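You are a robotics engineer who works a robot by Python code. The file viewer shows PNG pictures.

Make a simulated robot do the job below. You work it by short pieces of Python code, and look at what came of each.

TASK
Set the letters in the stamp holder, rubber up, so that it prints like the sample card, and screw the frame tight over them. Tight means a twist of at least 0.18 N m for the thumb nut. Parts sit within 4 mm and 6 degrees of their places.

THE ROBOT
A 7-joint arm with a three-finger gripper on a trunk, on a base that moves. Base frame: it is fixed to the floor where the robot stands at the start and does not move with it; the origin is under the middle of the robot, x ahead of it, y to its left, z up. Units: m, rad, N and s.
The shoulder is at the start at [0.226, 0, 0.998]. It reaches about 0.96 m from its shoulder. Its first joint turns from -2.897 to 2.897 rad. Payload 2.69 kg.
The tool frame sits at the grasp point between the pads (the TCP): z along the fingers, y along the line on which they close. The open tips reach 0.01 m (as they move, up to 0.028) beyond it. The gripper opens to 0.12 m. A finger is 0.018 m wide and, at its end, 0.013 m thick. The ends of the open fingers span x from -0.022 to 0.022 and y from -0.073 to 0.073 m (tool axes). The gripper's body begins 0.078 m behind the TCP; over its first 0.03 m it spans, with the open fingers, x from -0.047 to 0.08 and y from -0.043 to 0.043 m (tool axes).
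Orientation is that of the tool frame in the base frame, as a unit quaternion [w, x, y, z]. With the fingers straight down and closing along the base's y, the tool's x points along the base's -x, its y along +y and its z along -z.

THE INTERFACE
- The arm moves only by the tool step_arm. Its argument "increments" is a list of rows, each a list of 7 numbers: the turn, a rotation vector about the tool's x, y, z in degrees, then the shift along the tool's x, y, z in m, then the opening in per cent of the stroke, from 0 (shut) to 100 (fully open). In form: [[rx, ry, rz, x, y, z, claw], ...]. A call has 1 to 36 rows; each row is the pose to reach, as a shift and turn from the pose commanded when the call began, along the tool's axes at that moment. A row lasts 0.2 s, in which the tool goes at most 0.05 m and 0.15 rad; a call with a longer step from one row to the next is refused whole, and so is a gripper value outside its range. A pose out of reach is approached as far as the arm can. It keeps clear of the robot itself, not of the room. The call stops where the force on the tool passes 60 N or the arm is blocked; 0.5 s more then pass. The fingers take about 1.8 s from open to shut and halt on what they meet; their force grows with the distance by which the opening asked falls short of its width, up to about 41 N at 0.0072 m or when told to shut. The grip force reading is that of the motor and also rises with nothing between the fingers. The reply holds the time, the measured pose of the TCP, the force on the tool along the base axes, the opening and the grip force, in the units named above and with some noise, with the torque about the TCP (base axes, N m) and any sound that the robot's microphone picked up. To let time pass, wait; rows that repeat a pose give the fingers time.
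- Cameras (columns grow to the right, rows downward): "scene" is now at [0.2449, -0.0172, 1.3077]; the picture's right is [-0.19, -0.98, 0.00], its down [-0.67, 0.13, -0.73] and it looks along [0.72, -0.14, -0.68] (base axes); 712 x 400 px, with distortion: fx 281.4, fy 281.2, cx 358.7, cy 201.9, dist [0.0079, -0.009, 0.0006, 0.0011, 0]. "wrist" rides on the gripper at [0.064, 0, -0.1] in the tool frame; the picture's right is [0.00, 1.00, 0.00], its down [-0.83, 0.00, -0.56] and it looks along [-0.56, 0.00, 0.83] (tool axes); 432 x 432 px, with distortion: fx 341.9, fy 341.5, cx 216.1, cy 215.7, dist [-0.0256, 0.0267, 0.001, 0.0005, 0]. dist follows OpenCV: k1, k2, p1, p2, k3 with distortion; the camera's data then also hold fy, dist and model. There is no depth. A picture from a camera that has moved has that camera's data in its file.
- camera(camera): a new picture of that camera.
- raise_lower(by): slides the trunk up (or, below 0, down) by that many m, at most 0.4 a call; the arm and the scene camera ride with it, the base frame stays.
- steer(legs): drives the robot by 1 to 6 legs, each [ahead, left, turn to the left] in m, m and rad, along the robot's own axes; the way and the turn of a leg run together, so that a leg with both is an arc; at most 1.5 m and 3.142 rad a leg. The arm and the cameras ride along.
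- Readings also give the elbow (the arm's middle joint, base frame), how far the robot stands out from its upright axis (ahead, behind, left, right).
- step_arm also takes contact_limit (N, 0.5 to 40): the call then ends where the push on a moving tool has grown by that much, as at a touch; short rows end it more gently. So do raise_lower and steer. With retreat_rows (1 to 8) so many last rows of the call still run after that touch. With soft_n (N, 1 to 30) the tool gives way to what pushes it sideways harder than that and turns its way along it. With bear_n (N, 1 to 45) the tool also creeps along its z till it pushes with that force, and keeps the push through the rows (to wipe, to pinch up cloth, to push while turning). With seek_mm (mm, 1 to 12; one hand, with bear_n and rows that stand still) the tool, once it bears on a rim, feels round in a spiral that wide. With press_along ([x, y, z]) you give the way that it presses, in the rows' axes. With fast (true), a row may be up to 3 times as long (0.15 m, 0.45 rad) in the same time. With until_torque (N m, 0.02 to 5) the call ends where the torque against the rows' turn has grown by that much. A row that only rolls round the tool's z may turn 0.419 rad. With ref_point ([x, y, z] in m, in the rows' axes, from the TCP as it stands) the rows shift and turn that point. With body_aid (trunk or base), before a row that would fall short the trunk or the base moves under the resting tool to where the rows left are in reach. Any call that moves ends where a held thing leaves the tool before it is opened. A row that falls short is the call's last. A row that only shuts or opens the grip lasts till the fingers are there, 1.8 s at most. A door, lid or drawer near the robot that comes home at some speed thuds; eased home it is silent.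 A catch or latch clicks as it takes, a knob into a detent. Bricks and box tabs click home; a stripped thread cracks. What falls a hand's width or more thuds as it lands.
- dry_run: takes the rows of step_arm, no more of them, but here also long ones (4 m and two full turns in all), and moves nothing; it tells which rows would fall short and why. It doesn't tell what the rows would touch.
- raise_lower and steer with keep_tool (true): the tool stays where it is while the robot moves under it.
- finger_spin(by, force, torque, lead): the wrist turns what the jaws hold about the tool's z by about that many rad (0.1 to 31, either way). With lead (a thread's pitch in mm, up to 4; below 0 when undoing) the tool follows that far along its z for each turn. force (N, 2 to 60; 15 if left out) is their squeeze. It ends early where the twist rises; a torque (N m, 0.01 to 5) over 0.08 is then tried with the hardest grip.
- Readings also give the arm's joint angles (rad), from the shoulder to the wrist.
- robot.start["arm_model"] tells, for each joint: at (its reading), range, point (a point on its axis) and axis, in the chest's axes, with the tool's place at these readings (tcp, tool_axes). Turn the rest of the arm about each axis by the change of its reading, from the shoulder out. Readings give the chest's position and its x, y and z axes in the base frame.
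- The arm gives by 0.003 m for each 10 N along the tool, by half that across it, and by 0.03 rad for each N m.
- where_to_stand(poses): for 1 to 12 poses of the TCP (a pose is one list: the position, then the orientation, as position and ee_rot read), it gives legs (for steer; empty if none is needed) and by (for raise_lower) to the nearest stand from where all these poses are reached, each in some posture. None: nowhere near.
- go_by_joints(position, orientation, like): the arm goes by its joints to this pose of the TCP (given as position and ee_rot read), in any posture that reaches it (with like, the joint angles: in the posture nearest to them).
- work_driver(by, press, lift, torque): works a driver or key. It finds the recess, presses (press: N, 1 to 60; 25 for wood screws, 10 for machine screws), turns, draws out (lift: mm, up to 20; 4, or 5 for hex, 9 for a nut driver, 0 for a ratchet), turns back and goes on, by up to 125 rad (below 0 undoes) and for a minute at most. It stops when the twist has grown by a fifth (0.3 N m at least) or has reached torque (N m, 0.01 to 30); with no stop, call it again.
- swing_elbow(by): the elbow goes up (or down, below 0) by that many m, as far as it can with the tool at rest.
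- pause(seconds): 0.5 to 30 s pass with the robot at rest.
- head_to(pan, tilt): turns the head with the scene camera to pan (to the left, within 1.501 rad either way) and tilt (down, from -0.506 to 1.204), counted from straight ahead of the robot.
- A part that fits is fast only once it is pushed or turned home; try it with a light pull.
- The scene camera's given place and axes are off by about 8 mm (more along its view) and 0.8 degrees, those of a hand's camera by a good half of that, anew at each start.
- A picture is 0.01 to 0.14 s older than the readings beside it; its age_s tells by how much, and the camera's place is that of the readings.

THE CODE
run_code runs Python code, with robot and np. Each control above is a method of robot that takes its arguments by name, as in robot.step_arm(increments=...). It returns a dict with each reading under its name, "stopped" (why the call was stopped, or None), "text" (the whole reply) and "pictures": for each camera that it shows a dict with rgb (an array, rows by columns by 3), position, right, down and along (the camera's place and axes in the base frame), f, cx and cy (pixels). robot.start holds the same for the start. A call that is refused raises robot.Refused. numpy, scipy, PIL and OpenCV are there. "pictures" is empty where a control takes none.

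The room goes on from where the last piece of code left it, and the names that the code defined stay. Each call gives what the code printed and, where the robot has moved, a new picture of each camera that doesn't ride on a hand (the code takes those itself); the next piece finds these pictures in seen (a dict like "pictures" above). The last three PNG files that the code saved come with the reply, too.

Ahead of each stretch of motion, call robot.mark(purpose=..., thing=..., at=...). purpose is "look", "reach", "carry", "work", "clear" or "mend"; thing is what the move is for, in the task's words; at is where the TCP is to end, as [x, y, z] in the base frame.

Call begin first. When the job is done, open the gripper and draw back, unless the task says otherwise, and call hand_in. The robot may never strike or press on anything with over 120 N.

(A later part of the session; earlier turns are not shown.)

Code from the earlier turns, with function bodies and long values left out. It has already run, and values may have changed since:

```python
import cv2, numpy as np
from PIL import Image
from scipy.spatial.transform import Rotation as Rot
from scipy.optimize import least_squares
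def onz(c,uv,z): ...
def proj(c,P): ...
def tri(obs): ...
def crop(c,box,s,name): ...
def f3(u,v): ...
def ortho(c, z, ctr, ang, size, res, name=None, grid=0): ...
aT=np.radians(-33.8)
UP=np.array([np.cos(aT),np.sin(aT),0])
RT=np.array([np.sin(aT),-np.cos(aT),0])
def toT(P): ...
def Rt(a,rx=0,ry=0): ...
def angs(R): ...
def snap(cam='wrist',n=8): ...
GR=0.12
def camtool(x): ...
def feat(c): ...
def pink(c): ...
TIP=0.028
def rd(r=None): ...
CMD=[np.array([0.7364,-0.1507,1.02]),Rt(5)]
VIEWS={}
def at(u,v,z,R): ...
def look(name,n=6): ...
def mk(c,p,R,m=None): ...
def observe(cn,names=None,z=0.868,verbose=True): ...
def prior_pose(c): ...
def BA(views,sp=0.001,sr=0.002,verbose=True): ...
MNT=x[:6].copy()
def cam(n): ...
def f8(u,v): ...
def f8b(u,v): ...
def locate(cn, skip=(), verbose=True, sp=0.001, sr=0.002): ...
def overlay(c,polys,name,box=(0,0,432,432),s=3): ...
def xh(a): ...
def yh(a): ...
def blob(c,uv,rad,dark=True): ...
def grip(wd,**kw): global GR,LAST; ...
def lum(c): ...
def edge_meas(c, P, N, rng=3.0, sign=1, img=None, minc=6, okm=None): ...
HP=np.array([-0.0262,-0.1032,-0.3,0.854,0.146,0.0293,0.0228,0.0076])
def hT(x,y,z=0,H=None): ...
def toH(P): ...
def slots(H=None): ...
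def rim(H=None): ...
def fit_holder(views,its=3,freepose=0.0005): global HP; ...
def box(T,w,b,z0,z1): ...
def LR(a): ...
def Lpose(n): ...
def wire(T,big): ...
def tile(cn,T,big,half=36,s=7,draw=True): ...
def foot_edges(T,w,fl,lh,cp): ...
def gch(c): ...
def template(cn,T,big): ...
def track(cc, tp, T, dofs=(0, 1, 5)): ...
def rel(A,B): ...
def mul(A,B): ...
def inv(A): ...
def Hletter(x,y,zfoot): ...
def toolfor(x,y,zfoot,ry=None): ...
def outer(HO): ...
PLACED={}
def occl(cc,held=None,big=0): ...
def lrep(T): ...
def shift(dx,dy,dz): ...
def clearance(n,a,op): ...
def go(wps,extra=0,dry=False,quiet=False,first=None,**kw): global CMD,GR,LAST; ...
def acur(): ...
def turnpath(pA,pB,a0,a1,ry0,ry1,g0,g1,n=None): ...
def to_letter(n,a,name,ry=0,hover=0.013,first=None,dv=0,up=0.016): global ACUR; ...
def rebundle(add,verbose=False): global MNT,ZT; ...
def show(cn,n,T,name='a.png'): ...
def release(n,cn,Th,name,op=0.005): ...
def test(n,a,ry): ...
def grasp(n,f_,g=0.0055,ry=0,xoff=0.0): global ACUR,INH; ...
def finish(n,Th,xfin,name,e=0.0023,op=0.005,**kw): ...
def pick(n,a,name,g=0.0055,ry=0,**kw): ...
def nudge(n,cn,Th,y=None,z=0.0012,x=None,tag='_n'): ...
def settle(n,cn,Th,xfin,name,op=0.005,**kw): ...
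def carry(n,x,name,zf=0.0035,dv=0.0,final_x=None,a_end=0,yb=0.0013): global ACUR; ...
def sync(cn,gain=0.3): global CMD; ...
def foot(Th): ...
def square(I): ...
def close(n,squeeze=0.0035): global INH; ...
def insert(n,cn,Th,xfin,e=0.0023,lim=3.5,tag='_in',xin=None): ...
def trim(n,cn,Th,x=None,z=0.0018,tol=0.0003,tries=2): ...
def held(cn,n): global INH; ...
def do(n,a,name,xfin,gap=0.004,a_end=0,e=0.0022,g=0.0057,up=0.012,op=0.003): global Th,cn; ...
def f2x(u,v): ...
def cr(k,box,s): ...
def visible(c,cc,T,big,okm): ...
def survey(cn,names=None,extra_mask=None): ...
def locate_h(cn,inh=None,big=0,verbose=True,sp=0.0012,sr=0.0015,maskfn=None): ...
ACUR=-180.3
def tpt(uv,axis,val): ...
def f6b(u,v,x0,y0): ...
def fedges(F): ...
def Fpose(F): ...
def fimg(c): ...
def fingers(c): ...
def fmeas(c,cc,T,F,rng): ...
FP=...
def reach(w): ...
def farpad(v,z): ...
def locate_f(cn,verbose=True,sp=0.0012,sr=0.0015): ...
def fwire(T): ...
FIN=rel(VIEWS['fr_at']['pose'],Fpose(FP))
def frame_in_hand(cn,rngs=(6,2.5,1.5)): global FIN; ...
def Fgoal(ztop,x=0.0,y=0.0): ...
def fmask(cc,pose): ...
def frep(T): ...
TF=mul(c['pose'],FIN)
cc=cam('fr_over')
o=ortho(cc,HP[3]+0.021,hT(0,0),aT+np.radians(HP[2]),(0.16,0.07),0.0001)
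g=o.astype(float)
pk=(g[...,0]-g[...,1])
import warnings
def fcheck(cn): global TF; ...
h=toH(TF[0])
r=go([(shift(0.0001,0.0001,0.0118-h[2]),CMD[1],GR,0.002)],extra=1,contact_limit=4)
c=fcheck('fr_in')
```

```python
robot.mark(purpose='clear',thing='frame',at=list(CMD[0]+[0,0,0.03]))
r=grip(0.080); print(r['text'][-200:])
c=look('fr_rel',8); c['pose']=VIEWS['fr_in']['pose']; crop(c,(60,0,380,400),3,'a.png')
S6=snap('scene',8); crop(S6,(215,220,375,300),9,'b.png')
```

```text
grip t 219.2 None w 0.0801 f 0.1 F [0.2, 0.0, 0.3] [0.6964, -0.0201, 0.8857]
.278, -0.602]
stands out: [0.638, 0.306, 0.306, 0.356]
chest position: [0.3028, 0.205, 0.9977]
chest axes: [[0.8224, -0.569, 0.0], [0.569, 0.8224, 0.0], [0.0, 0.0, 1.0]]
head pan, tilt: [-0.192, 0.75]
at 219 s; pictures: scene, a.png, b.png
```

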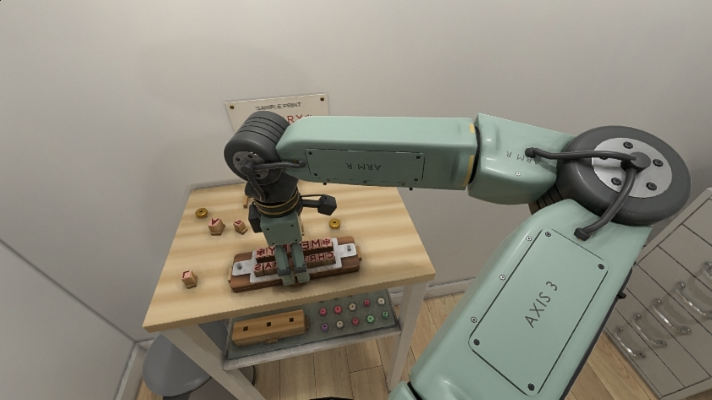

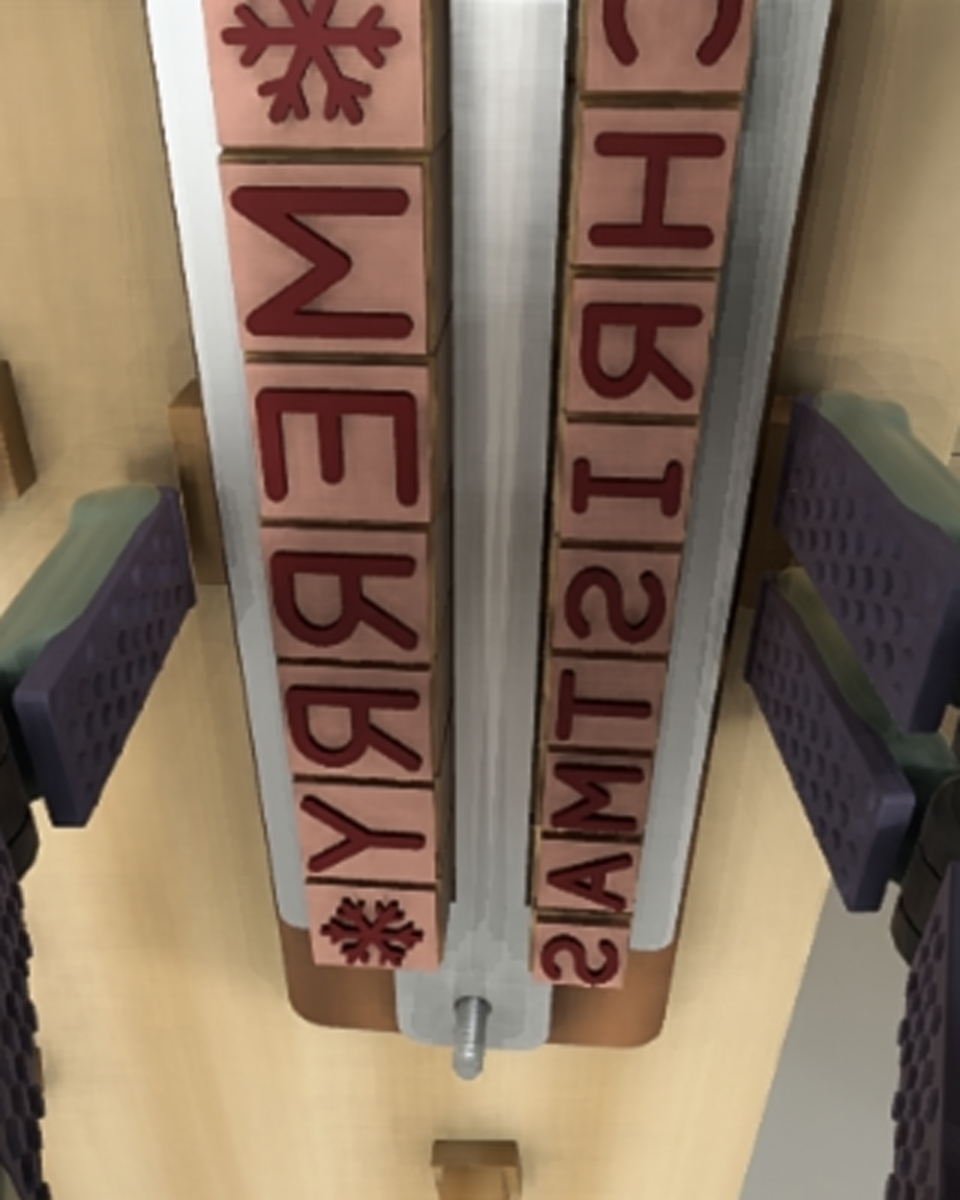

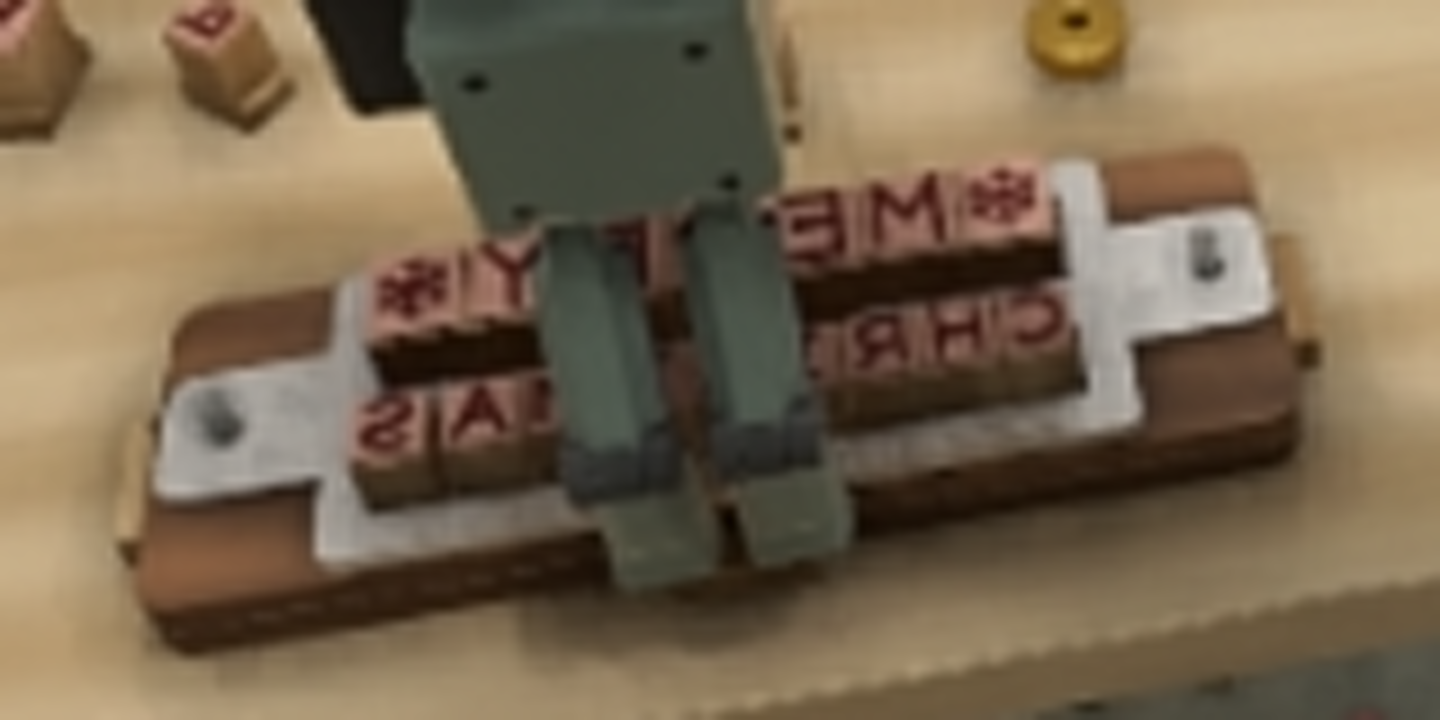

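```python
X2,e=tri([(cam('W0'),f3(718,1001)),(cam('fr_pre'),f3(834,1121)),(cam('fr_at'),f3(845,1192)),(cam('fr_over'),f3(28,1116))]); print('nut2',toT(X2)*1000,e)
def room(sx,a,half):
    pts=[]
    for x0,x1,y0,y1 in [(-9,9,-12-half-13,-12-half),(-22,22,11.3+half,11.3+half+13)]:
        X,Y=np.meshgrid(np.linspace(x0,x1,45),np.linspace(y0,y1,14)); pts.append(np.array([sx*103.3,0.1])+X.reshape(-1,1)*xh(a)+Y.reshape(-1,1)*yh(a))
    pts=np.vstack(pts); d=99
    for xa,xb,ya,yb in [(-71.4,72.6,3.8,26.2),(-73,73,-26.5,-10)]:
        d=min(d,np.hypot(np.maximum(np.maximum(xa-pts[:,0],pts[:,0]-xb),0),np.maximum(np.maximum(ya-pts[:,1],pts[:,1]-yb),0)).min())
    return round(d,1)
print('right',[(a,room(1,a,4),room(1,a,2)) for a in range(-210,31,15)])
print('left',[(a,room(-1,a,4),room(-1,a,2)) for a in range(-30,211,15)])
ZN=0.8486
def to_nut(uv,a,name,first_up):
    global ACUR
    p0,R0=CMD; R=Rt(a); pe=at(uv[0],uv[1],ZN+0.016,R); pA=p0+[0,0,first_up]; pB=pe.copy(); pB[2]=max(0.888+TIP,pe[2]+0.01)
    pA2=pA+(pB-pA)*0.1; pA2[2]=pB[2]
    wp=[(pA,R0,GR,0.016),(pA2,Rt(ACUR),GR,0.02)]+turnpath(pA2,pB,ACUR,a,0,0,GR,0.034)+[(pe,R,0.034,0.012)]
    assert go(wp,dry=True,extra=1)
    robot.mark(purpose='reach',thing=name,at=list(at(uv[0],uv[1],ZN-0.006,R)))
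    go(wp,extra=1); ACUR=a
sync('fr_rel',0); CMD[0]=CMD[0]-[0,0,0.001]
to_nut((0.0604,-0.0143),-90,'thumb nut',0.024)
c=look('n1_pre'); locate('n1_pre'); crop(c,(0,0,432,432),3,'a.png')
S6=snap('scene',8); crop(S6,(215,220,375,300),9,'b.png')
```

```text
nut2 [-237.0856   83.674   848.2366] [array([-0. ,  0.7]), array([ 0.3, -0.8]), array([ 0.1, -0.7]), array([0.5, 0.2])]
right [(-210, np.float64(0.0), np.float64(0.0)), (-195, np.float64(1.7), np.float64(2.2)), (-180, np.float64(8.3), np.float64(8.3)), (-165, np.float64(13.0), np.float64(12.5)), (-150, np.float64(8.4), np.float64(9.4)), (-135, np.float64(3.8), np.float64(5.2)), (-120, np.float64(1.1), np.float64(2.8)), (-105, np.float64(1.6), np.float64(3.6)), (-90, np.float64(1.7), np.float64(3.5)), (-75, np.float64(2.5), np.float64(3.0)), (-60, np.float64(2.3), np.float64(4.3)), (-45, np.float64(3.4), np.float64(4.8)), (-30, np.float64(8.0), np.float64(9.0)), (-15, np.float64(13.4), np.float64(12.9)), (0, np.float64(8.7), np.float64(8.7)), (15, np.float64(2.1), np.float64(2.6)), (30, np.float64(0.0), np.float64(0.0))]
left [(-30, np.float64(0.0), np.float64(0.0)), (-15, np.float64(3.3), np.float64(3.8)), (0, np.float64(9.9), np.float64(9.9)), (15, np.float64(14.1), np.float64(14.1)), (30, np.float64(8.0), np.float64(9.0)), (45, np.float64(3.4), np.float64(4.8)), (60, np.float64(2.3), np.float64(4.3)), (75, np.float64(2.9), np.float64(4.0)), (90, np.float64(1.7), np.float64(3.5)), (105, np.float64(2.8), np.float64(4.8)), (120, np.float64(2.3), np.float64(4.0)), (135, np.float64(5.0), np.float64(6.4)), (150, np.float64(9.6), np.float64(10.6)), (165, np.float64(13.0), np.float64(12.5)), (180, np.float64(8.3), np.float64(8.3)), (195, np.float64(1.7), np.float64(2.2)), (210, np.float64(0.0), np.float64(0.0))]
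t 223.0 rows 18  tip [ 59.1 -12.4 862.4] ang [-90.1   0.3  -0.2] F [-0.1, 0.0, 1.0] w 0.0335 0.1 q [ 1.09  1.76 -1.36  1.93 -1.31  1.69  0.87] 
 loc n1_pre ['xN'] d [ 0.2  1.2 -0.8 -0.3  0.  -0.3] res [ 0.  -0.1] true-cmd [-0.5  2.9 -2.1]
at 223 s; pictures: scene, a.png, b.png
```

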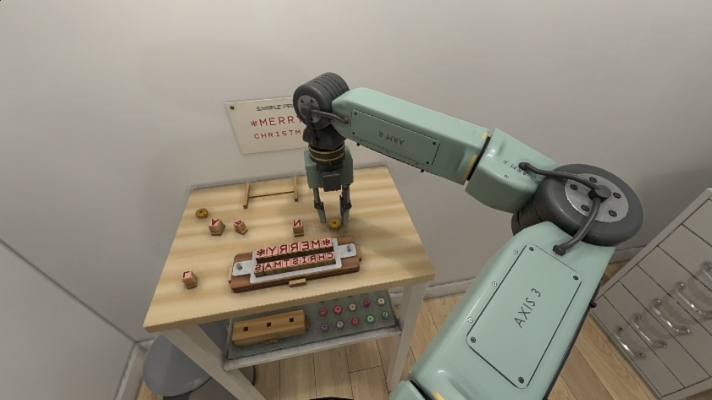

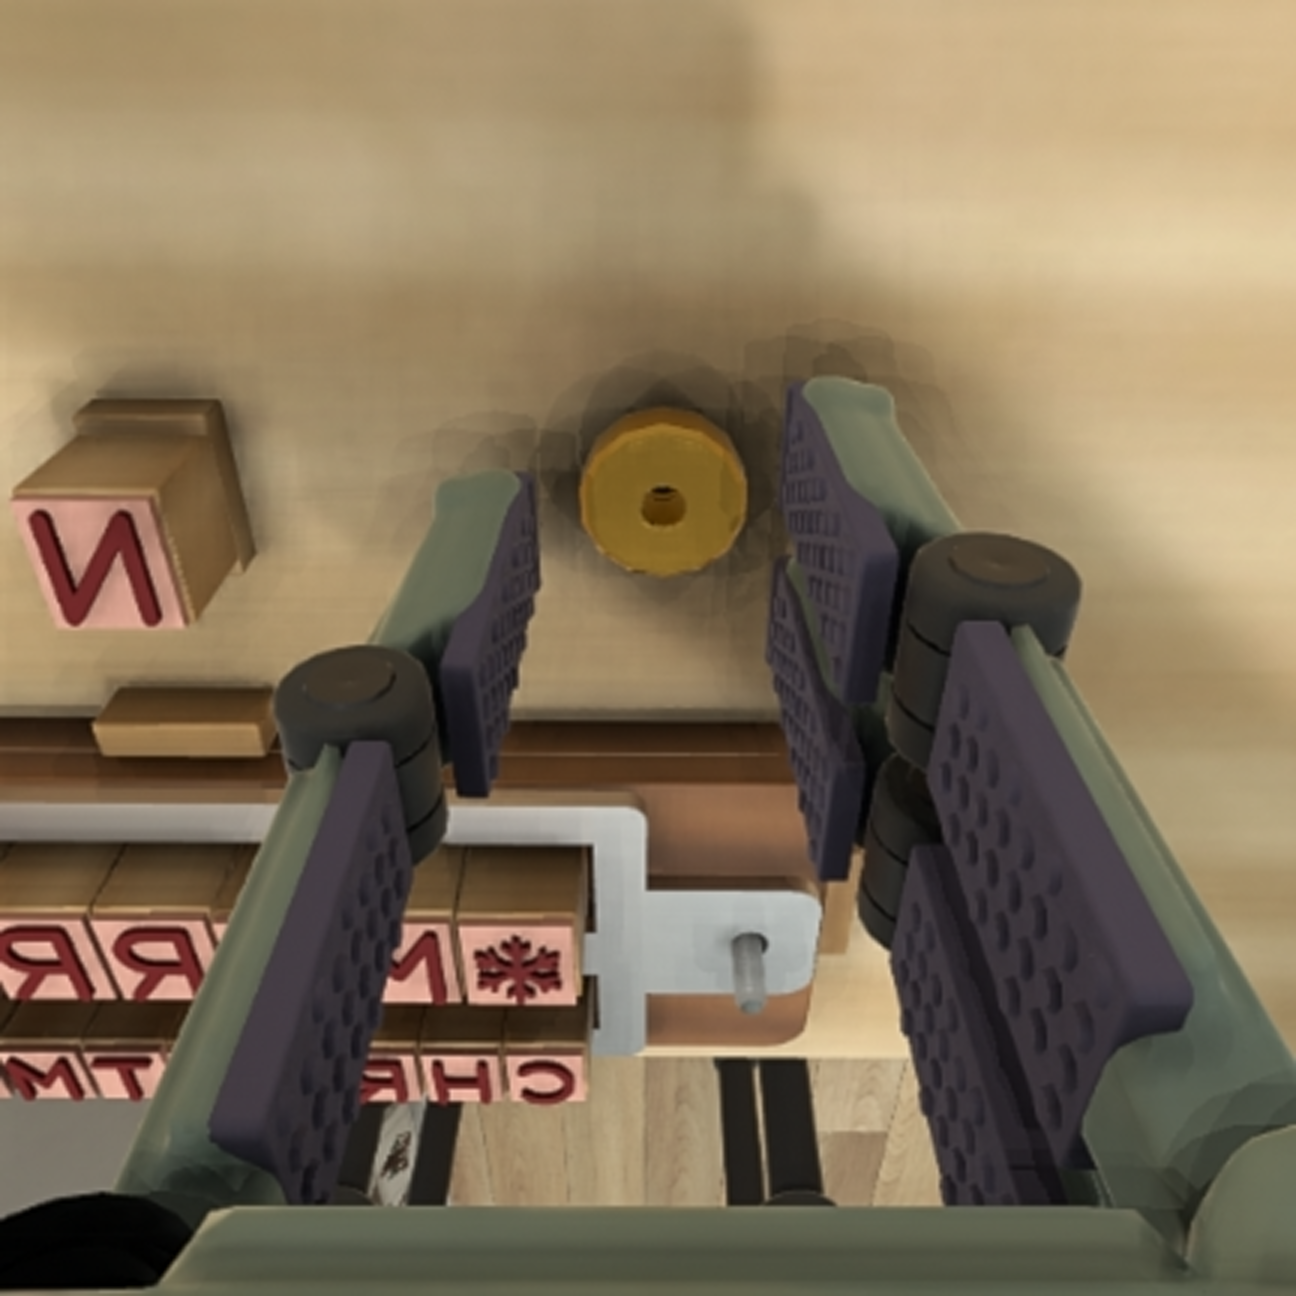

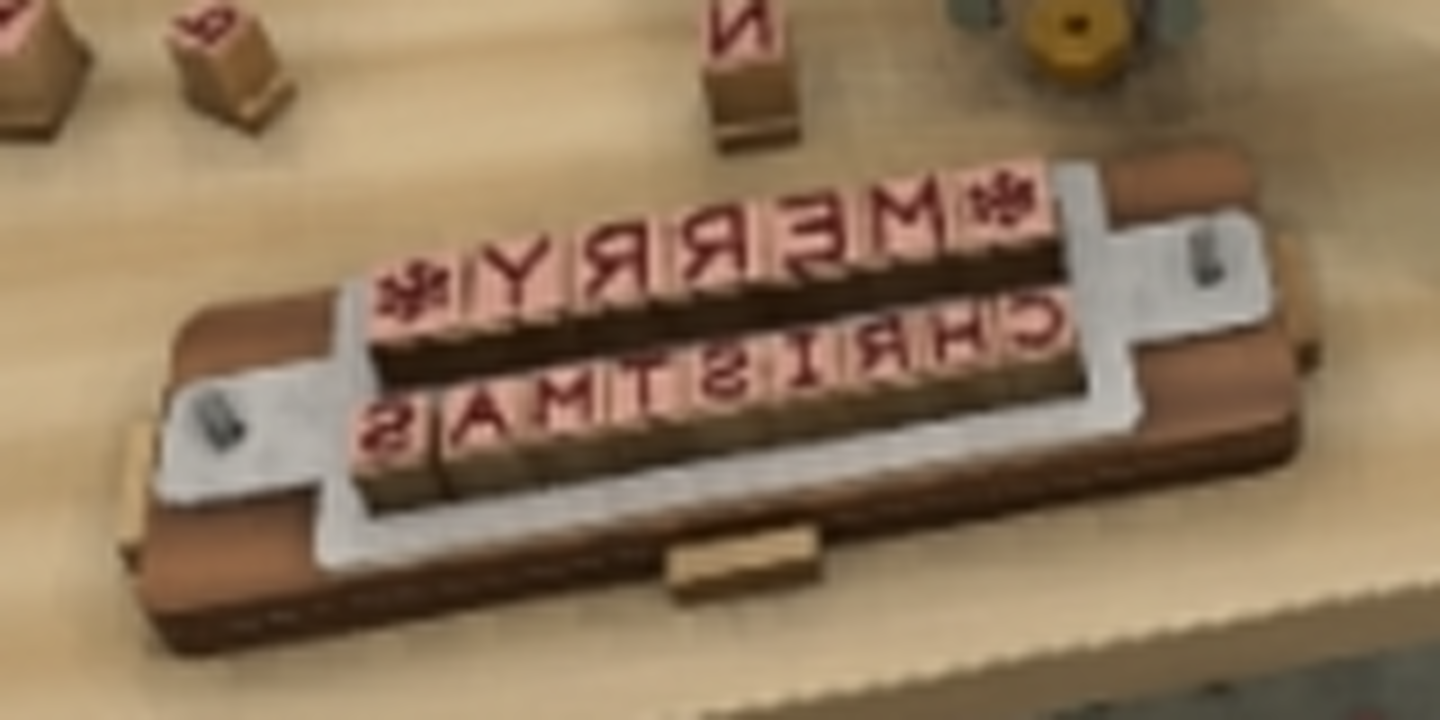

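```python
import inspect
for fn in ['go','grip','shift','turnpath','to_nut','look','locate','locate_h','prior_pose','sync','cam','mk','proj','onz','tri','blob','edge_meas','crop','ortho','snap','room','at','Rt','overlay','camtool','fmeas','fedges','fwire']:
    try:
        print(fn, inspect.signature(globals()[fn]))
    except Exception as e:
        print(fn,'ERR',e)
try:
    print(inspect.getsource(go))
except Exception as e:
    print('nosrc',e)
print(CMD, GR, ACUR)
c=cam('n1_pre')
print(type(c), c.keys() if hasattr(c,'keys') else None)
print(VIEWS['n1_pre'].keys())
```

```text
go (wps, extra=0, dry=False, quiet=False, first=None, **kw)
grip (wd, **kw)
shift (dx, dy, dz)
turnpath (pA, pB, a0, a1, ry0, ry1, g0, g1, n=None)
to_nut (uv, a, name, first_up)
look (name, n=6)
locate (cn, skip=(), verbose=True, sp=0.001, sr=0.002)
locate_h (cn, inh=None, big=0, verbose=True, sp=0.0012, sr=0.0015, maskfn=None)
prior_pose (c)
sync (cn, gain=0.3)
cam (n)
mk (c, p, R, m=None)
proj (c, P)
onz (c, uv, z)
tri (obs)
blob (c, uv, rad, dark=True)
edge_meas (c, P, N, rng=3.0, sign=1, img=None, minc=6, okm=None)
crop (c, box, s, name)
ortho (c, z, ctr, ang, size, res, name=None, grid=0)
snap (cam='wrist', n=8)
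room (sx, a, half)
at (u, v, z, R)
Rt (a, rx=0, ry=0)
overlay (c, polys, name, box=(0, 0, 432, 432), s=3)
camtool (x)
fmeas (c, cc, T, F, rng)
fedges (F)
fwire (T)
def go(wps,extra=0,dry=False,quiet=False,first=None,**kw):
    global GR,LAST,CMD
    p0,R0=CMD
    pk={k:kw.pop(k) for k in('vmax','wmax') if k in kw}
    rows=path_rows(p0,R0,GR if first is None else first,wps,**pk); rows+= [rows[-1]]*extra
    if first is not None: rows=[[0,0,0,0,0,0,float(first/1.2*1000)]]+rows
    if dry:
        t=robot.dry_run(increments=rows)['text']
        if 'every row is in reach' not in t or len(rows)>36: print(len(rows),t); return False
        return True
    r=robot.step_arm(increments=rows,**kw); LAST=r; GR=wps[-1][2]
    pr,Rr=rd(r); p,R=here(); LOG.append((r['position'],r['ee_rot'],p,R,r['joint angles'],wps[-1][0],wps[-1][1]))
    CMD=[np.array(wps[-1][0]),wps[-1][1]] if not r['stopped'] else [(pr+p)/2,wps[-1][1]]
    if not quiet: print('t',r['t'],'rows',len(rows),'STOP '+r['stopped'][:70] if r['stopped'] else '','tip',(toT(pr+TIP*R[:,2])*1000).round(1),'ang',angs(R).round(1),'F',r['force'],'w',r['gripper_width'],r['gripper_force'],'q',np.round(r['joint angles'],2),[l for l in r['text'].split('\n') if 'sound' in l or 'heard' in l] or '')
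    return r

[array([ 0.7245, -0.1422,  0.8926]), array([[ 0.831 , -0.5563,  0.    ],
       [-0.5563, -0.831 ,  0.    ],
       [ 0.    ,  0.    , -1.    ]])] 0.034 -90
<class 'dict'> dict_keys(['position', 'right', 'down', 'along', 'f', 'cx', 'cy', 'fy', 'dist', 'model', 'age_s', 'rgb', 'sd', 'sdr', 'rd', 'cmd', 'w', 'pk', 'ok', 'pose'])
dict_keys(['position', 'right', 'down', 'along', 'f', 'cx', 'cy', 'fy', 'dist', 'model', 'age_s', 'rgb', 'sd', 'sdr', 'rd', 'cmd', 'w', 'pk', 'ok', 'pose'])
at 223 s; pictures: none, as the robot has not moved
```

```python
crop(c,(0,0,432,432),2,'v.png')
```

```text
at 223 s; pictures: v.png
```

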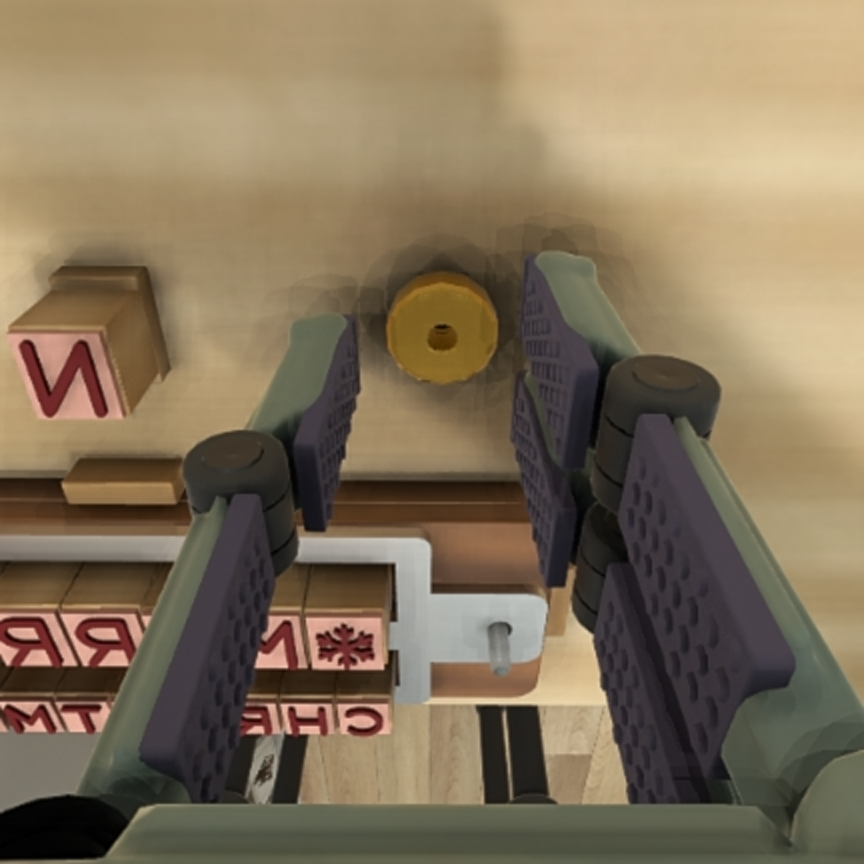

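```python
crop(c,(180,125,260,205),10,'v.png')
```

```text
at 223 s; pictures: v.png
```

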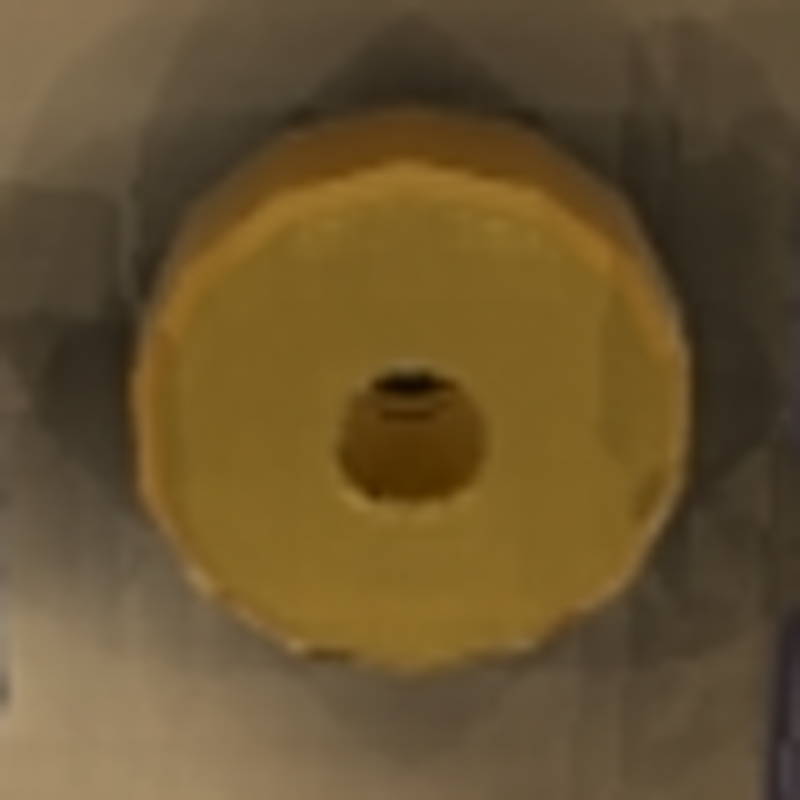

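```python
c=cam('n1_pre'); hb,hr=blob(c,(220.75,168.25),10); Pn=onz(c,np.array([(220.75,168.25)]),ZN)
print(hb,hr,(toT(Pn)*1000).round(1), 'in tool',((Pn-c['pose'][0])@c['pose'][1]*1000).round(1))
def ring(P,r,R=np.eye(3),n=32):
    t=np.linspace(0,2*np.pi,n,endpoint=False); return P+np.c_[r*np.cos(t),r*np.sin(t),0*t]@R.T
overlay(c,[ring(Pn,0.012),ring(Pn,0.0032),ring(Pn-[0,0,0.011],0.012)],'o.png',(180,125,260,205),10)
sync('n1_pre')
R=Rt(-90); pg=Pn-R[:,1]*0.00034; pg[2]=ZN-0.006+TIP
print('move',((toT(pg)-toT(CMD[0]))*1000).round(1))
pm=pg.copy(); pm[2]+=0.009
go([(pm,R,0.034,0.008),(pg,R,0.033,0.005)],extra=1,contact_limit=6)
look('n1_g'); locate('n1_g'); c=cam('n1_g')
overlay(c,[ring(Pn,0.012),ring(Pn,0.0032)],'o2.png',(108,100,324,316),4)
```

```text
[220.6976 168.3373] 7.0745335 [ 60.9 -13.9 848.6] in tool [-2.4  1.2 41.9]
move [  0.6  -2.5 -19.9]
t 224.4 rows 6  tip [ 58.9 -15.8 843.1] ang [-90.2   0.3  -0.1] F [-0.5, -0.1, -0.6] w 0.0335 0.0 q [ 1.1   1.74 -1.4   1.96 -1.35  1.67  0.88] 
 loc n1_g [] d [0. 0. 0. 0. 0. 0.] res [] true-cmd [-0.3 -2.   1. ]
at 224 s; pictures: scene, o.png, o2.png
```

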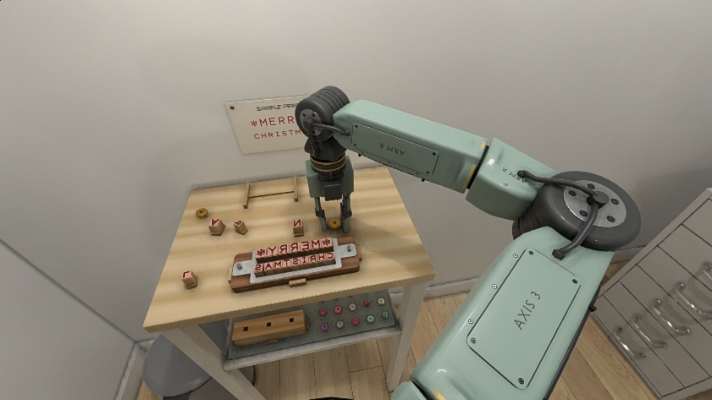

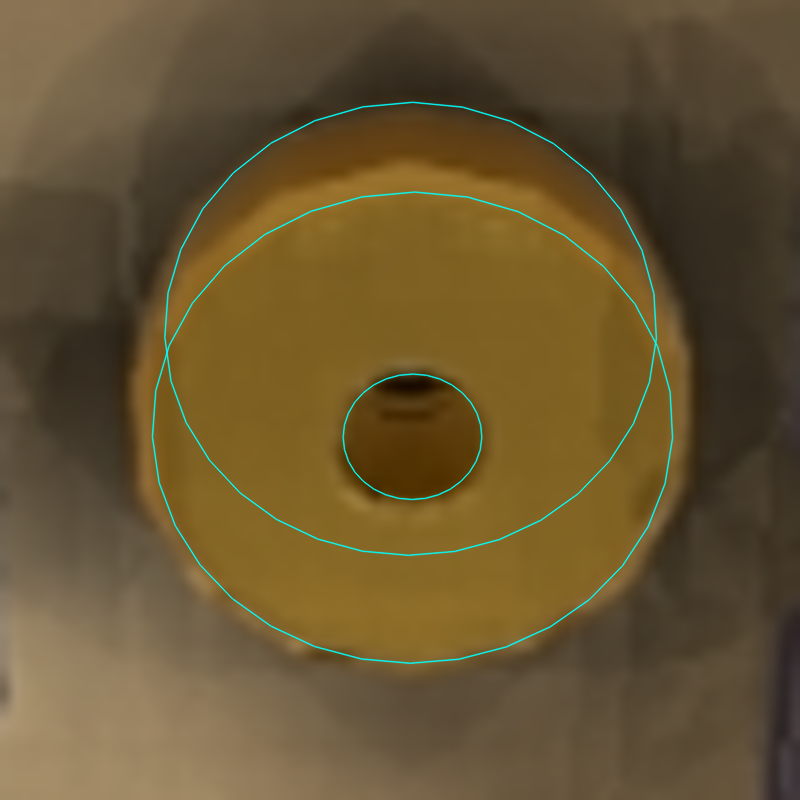

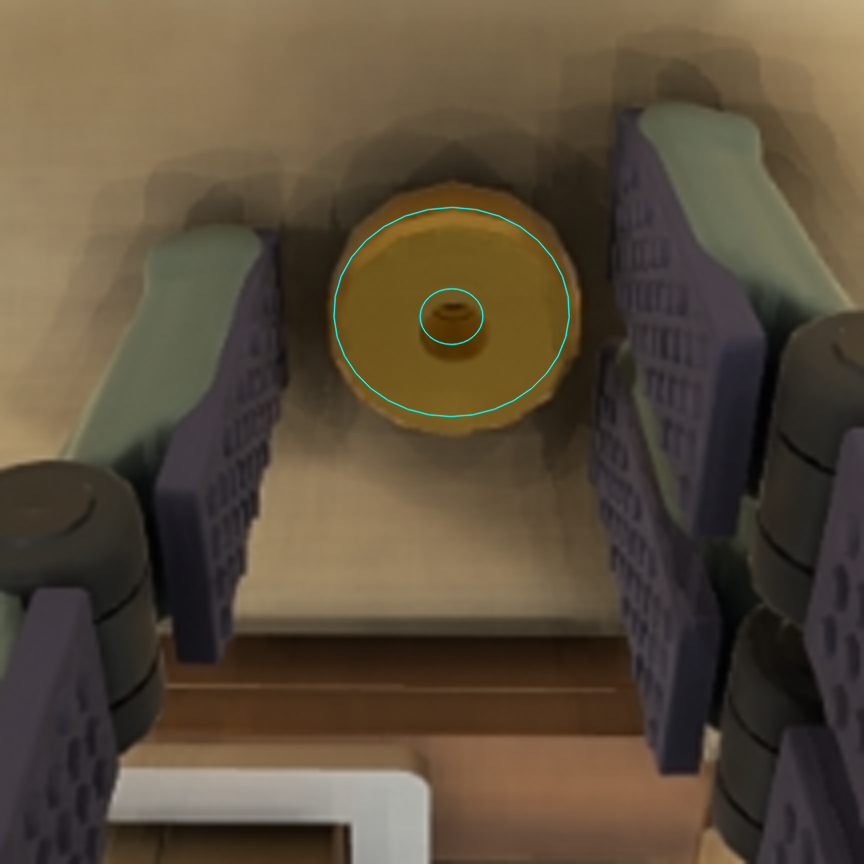

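```python
c=cam('n1_g'); hb,hr=blob(c,(221.1,182.1),11); Pn2=onz(c,np.array([hb]),ZN)
print(hb,hr,(toT(Pn2)*1000).round(1),'in tool',((Pn2-c['pose'][0])@c['pose'][1]*1000).round(1))
for z in (0.020,0.021,0.022,0.023):
    ct=camtool(MNT); print(z,(onz(ct,np.array([hb]),z)*1000).round(1))
```

```text
[220.9963 182.8294] 7.822399 [ 61.1 -15.8 848.6] in tool [ 0.2  1.  23. ]
0.02 [ 1.8  0.9 20. ]
0.021 [ 1.3  1.  21. ]
0.022 [ 0.7  1.  22. ]
0.023 [ 0.2  1.  23. ]
at 224 s; pictures: none, as the robot has not moved
```

```python
grip(0.0213)
look('n1_c'); c=VIEWS['n1_c']; c['pose']=prior_pose(c)
hb,hr=blob(c,(219.5,182.8),11); print(hb,hr)
for z in (0.021,0.022,0.023):
    ct=camtool(MNT); print(z,(onz(ct,np.array([hb]),z)*1000).round(1))
crop(c,(108,100,324,316),4,'v.png')
```

```text
grip t 225.5 None w 0.0249 f 14.4 F [-0.1, -0.5, -0.2] [0.7242, -0.1403, 0.8711]
[220.0697 184.9133] 7.840946
0.021 [ 0.3  0.6 21. ]
0.022 [-0.2  0.6 22. ]
0.023 [-0.8  0.6 23. ]
at 226 s; pictures: scene, v.png
```

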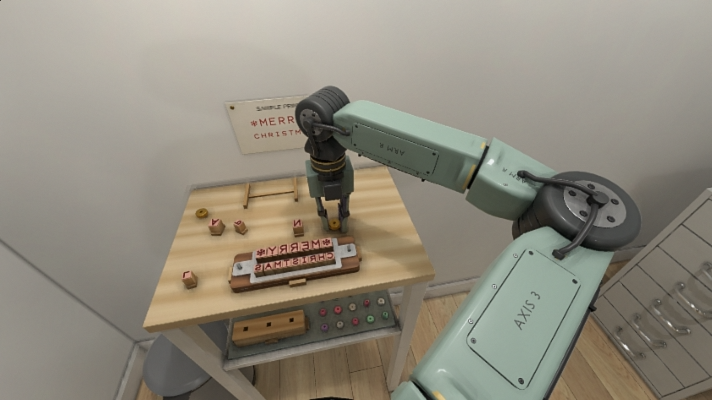

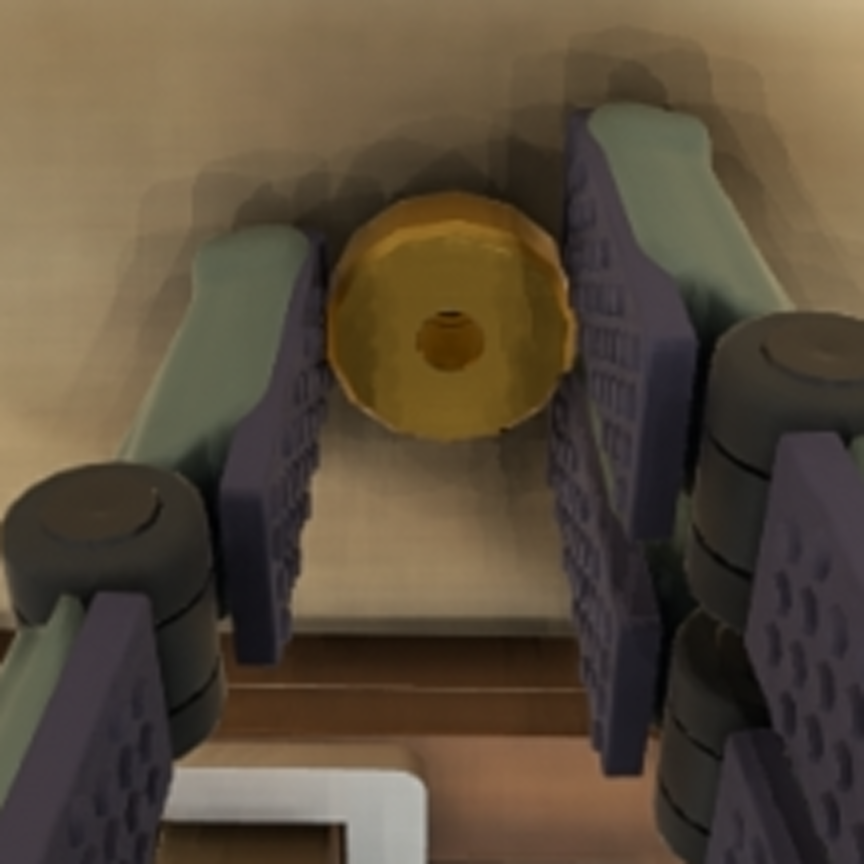

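```python
print(list(VIEWS)[-14:]); print(TF)
crop(VIEWS['n1_pre'],(140,250,300,370),6,'v.png')
```

```text
['F2_t0', 'F2_in', 'F2_rel', 'rows', 'fr_pre', 'fr_at', 'fr_sh', 'fr_over', 'fr_o2', 'fr_in', 'fr_rel', 'n1_pre', 'n1_g', 'n1_c']
(array([ 0.6981, -0.0211,  0.8688]), array([[-0.5592,  0.8291,  0.0032],
       [-0.8291, -0.5592, -0.    ],
       [ 0.0018, -0.0026,  1.    ]]))
at 226 s; pictures: v.png
```

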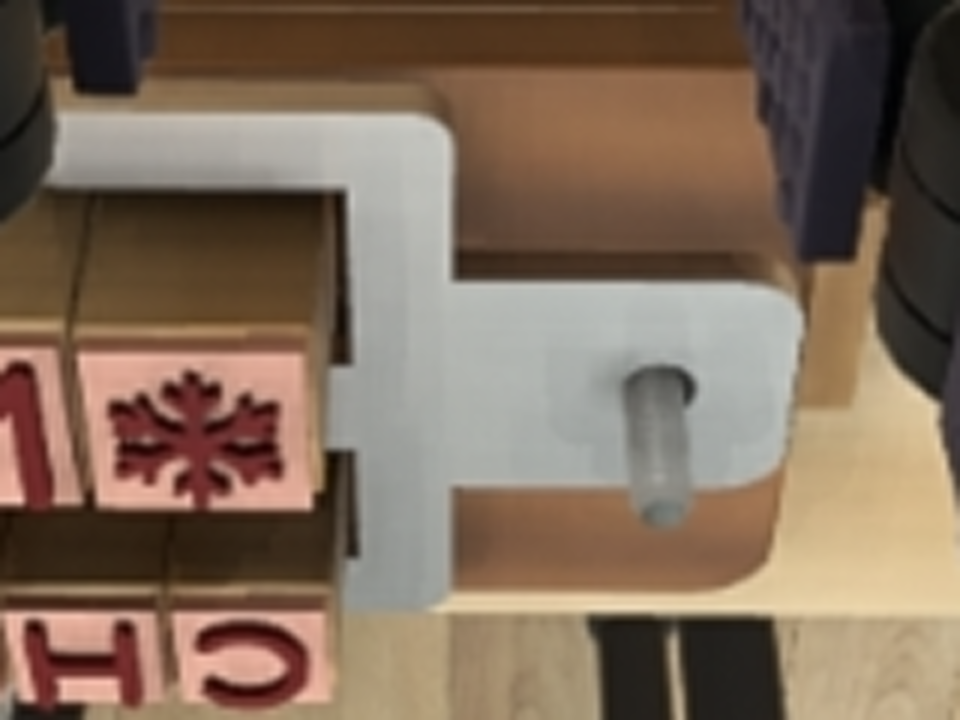

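```python
FS=(hT(0.0004,0.0001,0.004),LR(HP[2]))
NIN=None
def nutmask(cc,pose,nin):
    m=np.ones((432,432),np.uint8)
    if nin is not None:
        Pl=np.vstack([ring(nin+[0,0,dz],0.0138) for dz in(-0.0005,0.012)]); q=proj(cc,Pl@pose[1].T+pose[0]); cv2.fillConvexPoly(m,cv2.convexHull(q.astype(np.int32)),0)
    return cv2.erode(m,np.ones((3,3),np.uint8))>0
def studmask(cc):
    m=np.ones((432,432),np.uint8)
    for sx in(-1,1):
        Pl=np.vstack([ring(hT(sx*0.1033,0,z),0.004) for z in(0.003,0.019)])
        if ((Pl-cc['position'])@cc['along']).min()>0.04:
            q=proj(cc,Pl)
            if np.abs(q).max()<900: cv2.fillConvexPoly(m,cv2.convexHull(q.astype(np.int32)),0)
    return m>0
def locate_s(cn,nin=None,verbose=True,sp=0.0015,sr=0.0015,extra=None):
    c=VIEWS[cn]; pink(c); lum(c); gch(c); p0,R0=prior_pose(c); B=np.array([RT,UP,[0,0,1]])
    def un(x): return p0+x[:3]@B,Rot.from_rotvec(x[3:]@B).as_matrix()@R0
    Pl,Nl=fedges(FP); P0=Pl@FS[1].T+FS[0]; N0=Nl@FS[1].T
    x=np.zeros(6)
    for it,rng in enumerate((6,2.5,1.5)):
        pose=un(x); cc=mk(c,*pose); em=nutmask(cc,pose,nin)&studmask(cc)
        okm=fingers(c)&occl(cc)&em; okm[398:]=False
        if extra is not None: okm&=extra
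        fr=((P0-cc['position'])@cc['along']>0.05)
        P,N=P0[fr],N0[fr]; q,n,g,ok=edge_meas(cc,P,N,rng,img=fimg(c),okm=okm,minc=10)
        P,q,n=P[ok],q[ok],n[ok]; fs=1.5 if it==0 else 0.8
        c['pose']=pose; sv=survey(cn,list(PLACED),em)
        sv={k:v for k,v in sv.items() if v[2]<0.06 and abs(v[1][2])<0.08 and k in LMK2}
        LP=np.array([LMK2[k] for k in sv]).reshape(-1,3); LQ=np.array([proj(cc,v[0][0]) for v in sv.values()]).reshape(-1,2)
        def raw(x): return ((proj(mk(c,*un(x)),P).reshape(-1,2)-q)*n).sum(1)
        def raw2(x): return (proj(mk(c,*un(x)),LP).reshape(-1,2)-LQ).ravel() if len(LP) else np.zeros(0)
        def f(x):
            e=raw(x)/0.6; e2=raw2(x)/0.6; return np.r_[x[:3]/sp,x[3:]/sr,np.sign(e)*fs*np.sqrt(np.log1p((e/fs)**2)),np.sign(e2)*2*np.sqrt(np.log1p((e2/2)**2))]
        s=least_squares(f,x,x_scale=1e-3); x=s.x
    c['pose']=un(x); c['dbg']=(q,raw(x)); cov=np.linalg.inv(s.jac.T@s.jac)
    if verbose: print(' locs',cn,'n',len(P),list(sv),raw2(x).round(1),'d',(x*1000).round(1),'sd',(np.sqrt(np.diag(cov))*1000).round(2)[:3],'mad',np.median(np.abs(raw(x))).round(2),'true-cmd',((toT(c['pose'][0])-toT(c['cmd'][0]))*1000).round(1))
    return c['pose']
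LMK2={}
keep={k:VIEWS[k]['pose'] for k in('n1_pre','fr_rel')}
def swire(): return fwire(FS)+[ring(hT(sx*0.1033,0.00015,z),r_) for sx in(-1,1) for z,r_ in((0.004,0.003),(0.0174,0.002))]
def vis(c,polys): return [P for P in polys if ((P-c['position'])@c['along']).min()>0.03]
locate_s('n1_pre'); locate_s('fr_rel')
overlay(cam('n1_pre'),vis(cam('n1_pre'),swire()),'o.png',(140,250,300,370),6)
overlay(cam('fr_rel'),vis(cam('fr_rel'),swire()),'o2.png',(0,0,432,432),3)
for cn in('n1_pre','fr_rel'):
    sv=survey(cn)
    print(cn,{k:((toH(v[0][0])-toH(PLACED[k][0]))*1000).round(1).tolist()+[round(float(v[2]),3)] for k,v in sv.items()})
```

```text
locs n1_pre n 33 [] [] d [-0.4  0.4 -0.5 -0.1  0.  -0.5] sd [0.16 0.61 0.56] mad 0.13 true-cmd [-1.1  2.1 -1.8]
 locs fr_rel n 72 [] [] d [-0.4  0.5 -1.   0.   0.8 -2.1] sd [0.62 0.06 0.12] mad 0.07 true-cmd [ 0.3 -0.1 -0.4]
n1_pre {'c': [-0.6, -0.4, 0.0, 0.025], 'h': [-1.0, -0.5, 0.0, 0.068], 'F1': [-1.2, -0.6, 0.0, 0.031]}
fr_rel {'h': [-0.7, -0.5, 0.0, 0.04], 'r': [0.4, -0.3, 0.0, 0.019], 'i': [-0.5, 0.2, 0.0, 0.031], 's1': [0.1, 0.3, 0.0, 0.028], 't': [0.3, 0.2, 0.0, 0.033], 'm': [0.4, 0.2, 0.0, 0.045], 'a': [0.4, 0.3, 0.0, 0.038], 'M': [-1.5, -0.3, 0.0, 0.057], 'E': [-1.6, -0.2, 0.0, 0.051], 'R1': [0.0, -0.1, 0.0, 0.038], 'R2': [0.2, -0.1, 0.0, 0.046]}
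at 226 s; pictures: o.png, o2.png
```

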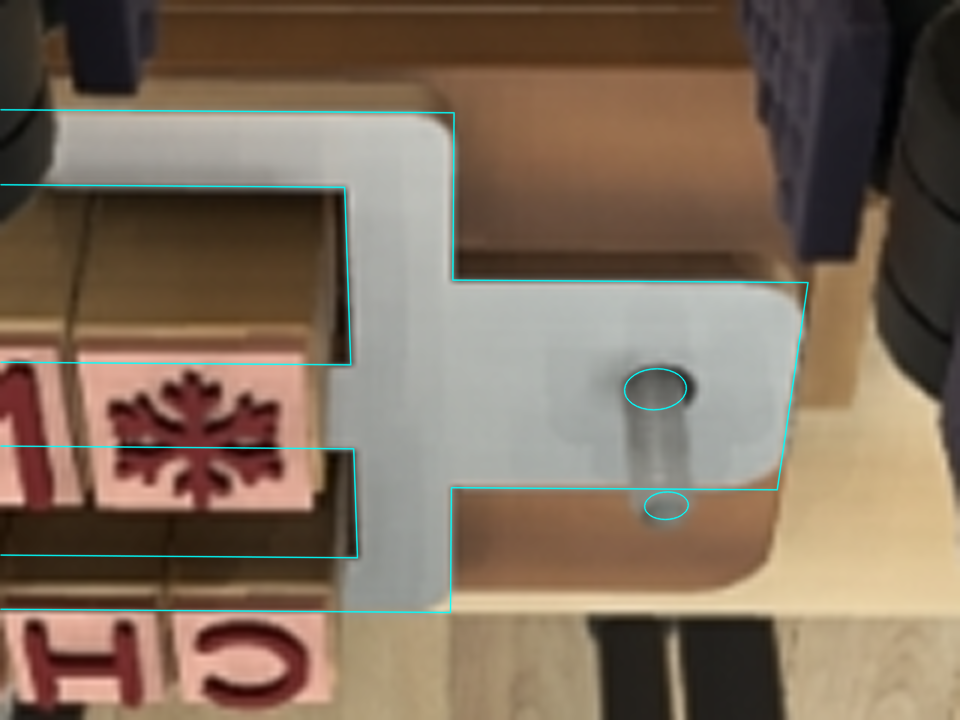

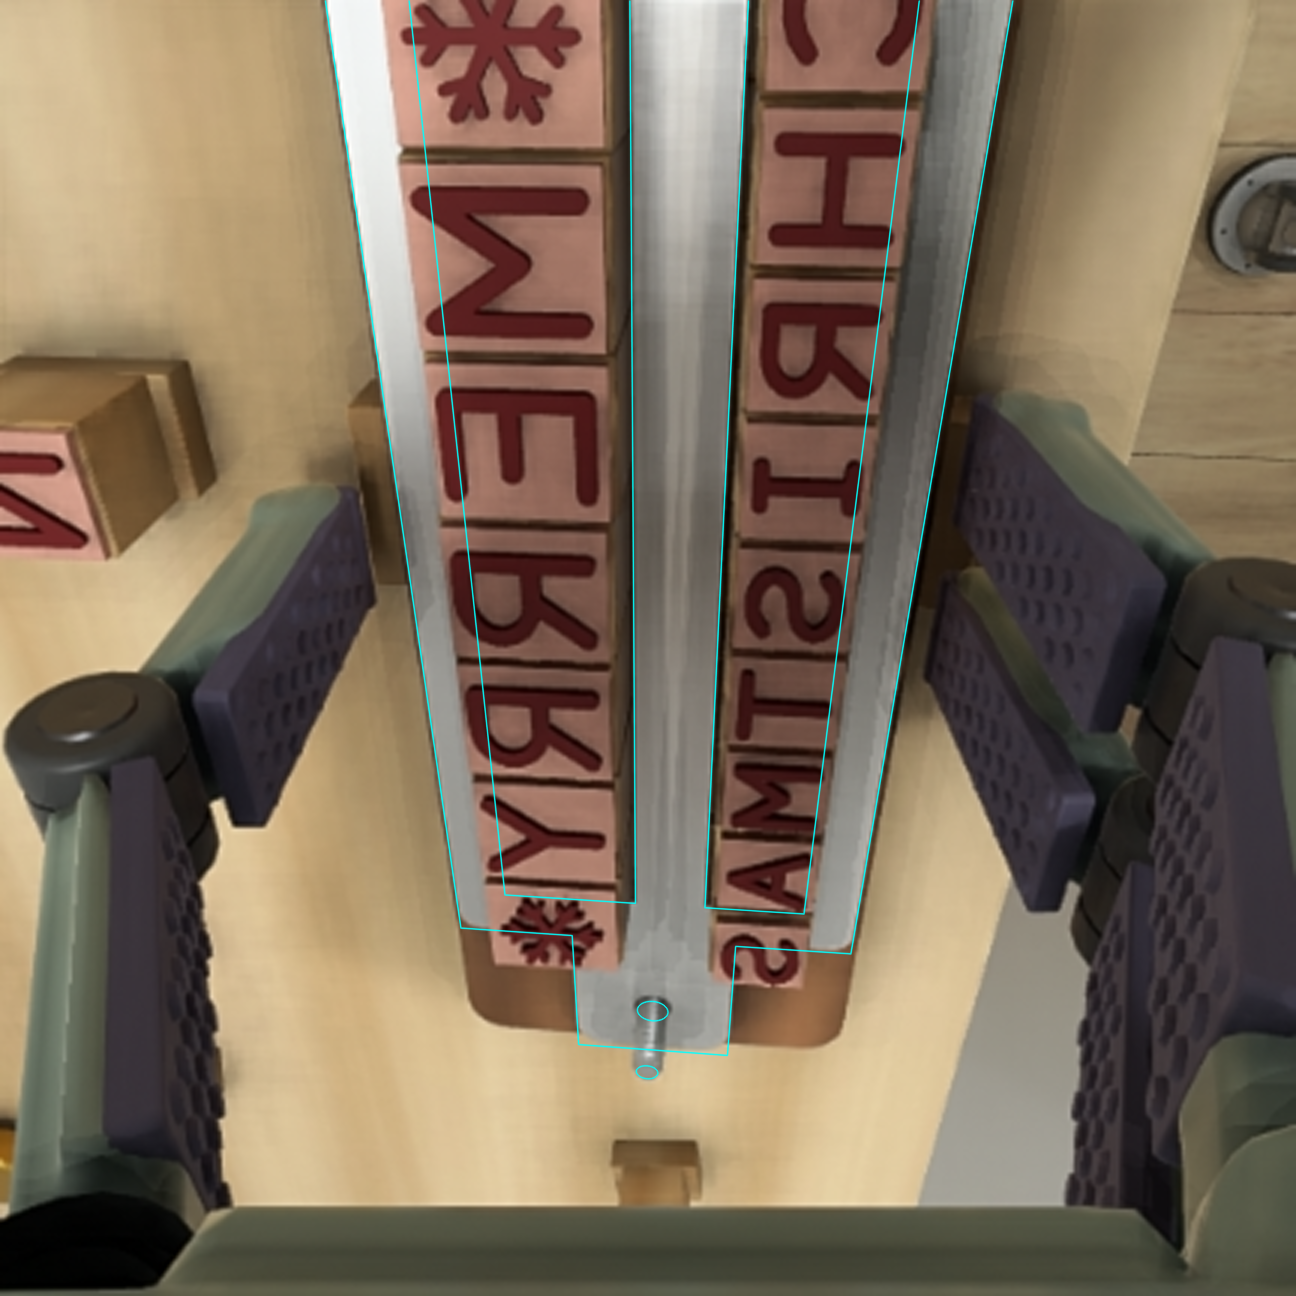

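```python
NIN=np.array([-0.0002,0.0005,0.0222]); NH=0.0113
STUD={1:(0.1031,0.0001),-1:(-0.1033,0.0001)}; ZS=0.018
def over(sx,gap,a):
    R=Rt(a); return hT(*STUD[sx],ZS+gap+NH)-R@NIN,R
c=VIEWS['n1_c']; p_=(VIEWS['n1_g']['pose'][0]+c['pose'][0]+CMD[0])/3; CMD[0]=p_
pe,R=over(1,0.006,-90); p0=CMD[0].copy()
pA=p0+[0,0,0.02]; pB=p0+(pe-p0)*0.22; pB[2]=pe[2]+0.002; pC=p0+(pe-p0)*0.9; pC[2]=pe[2]+0.006
wp=[(pA,R,GR,0.012),(pB,R,GR,0.018),(pC,R,GR,0.02),(pe,R,GR,0.007)]
assert go(wp,dry=True,extra=1)
robot.mark(purpose='carry',thing='thumb nut',at=list(over(1,-0.002,-90)[0]))
go(wp,extra=1)
c=look('n1_o',8); locate_s('n1_o',NIN); c=cam('n1_o'); ps=c['pose']
print('nut bottom centre',(toH(ps[0]+ps[1]@(NIN+[0,0,NH]))*1000).round(2),angs(ps[1]).round(2), blob(c,(220.07,184.9),11))
o=overlay(c,vis(c,swire())+[ring(NIN,0.012)@ps[1].T+ps[0],ring(NIN,0.0033)@ps[1].T+ps[0]],'o.png',(0,0,432,432),3)
```

```text
t 228.0 rows 10  tip [  74.6 -103.6  884.4] ang [-89.6   0.3  -0.2] F [-0.7, -0.8, -1.1] w 0.0249 15.2 q [ 1.31  1.77 -1.23  2.19 -1.2   1.72  0.92] 
 locs n1_o n 30 [] [] d [-0.1  1.4 -0.1  0.1 -0.1 -0.6] sd [0.17 0.25 0.88] mad 0.09 true-cmd [-0.8  0.1  0.3]
nut bottom centre [102.07   0.11  24.32] [-89.6    0.31  -0.18] (array([220.2135, 184.882 ]), np.float32(7.906301))
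at 228 s; pictures: scene, o.png
```

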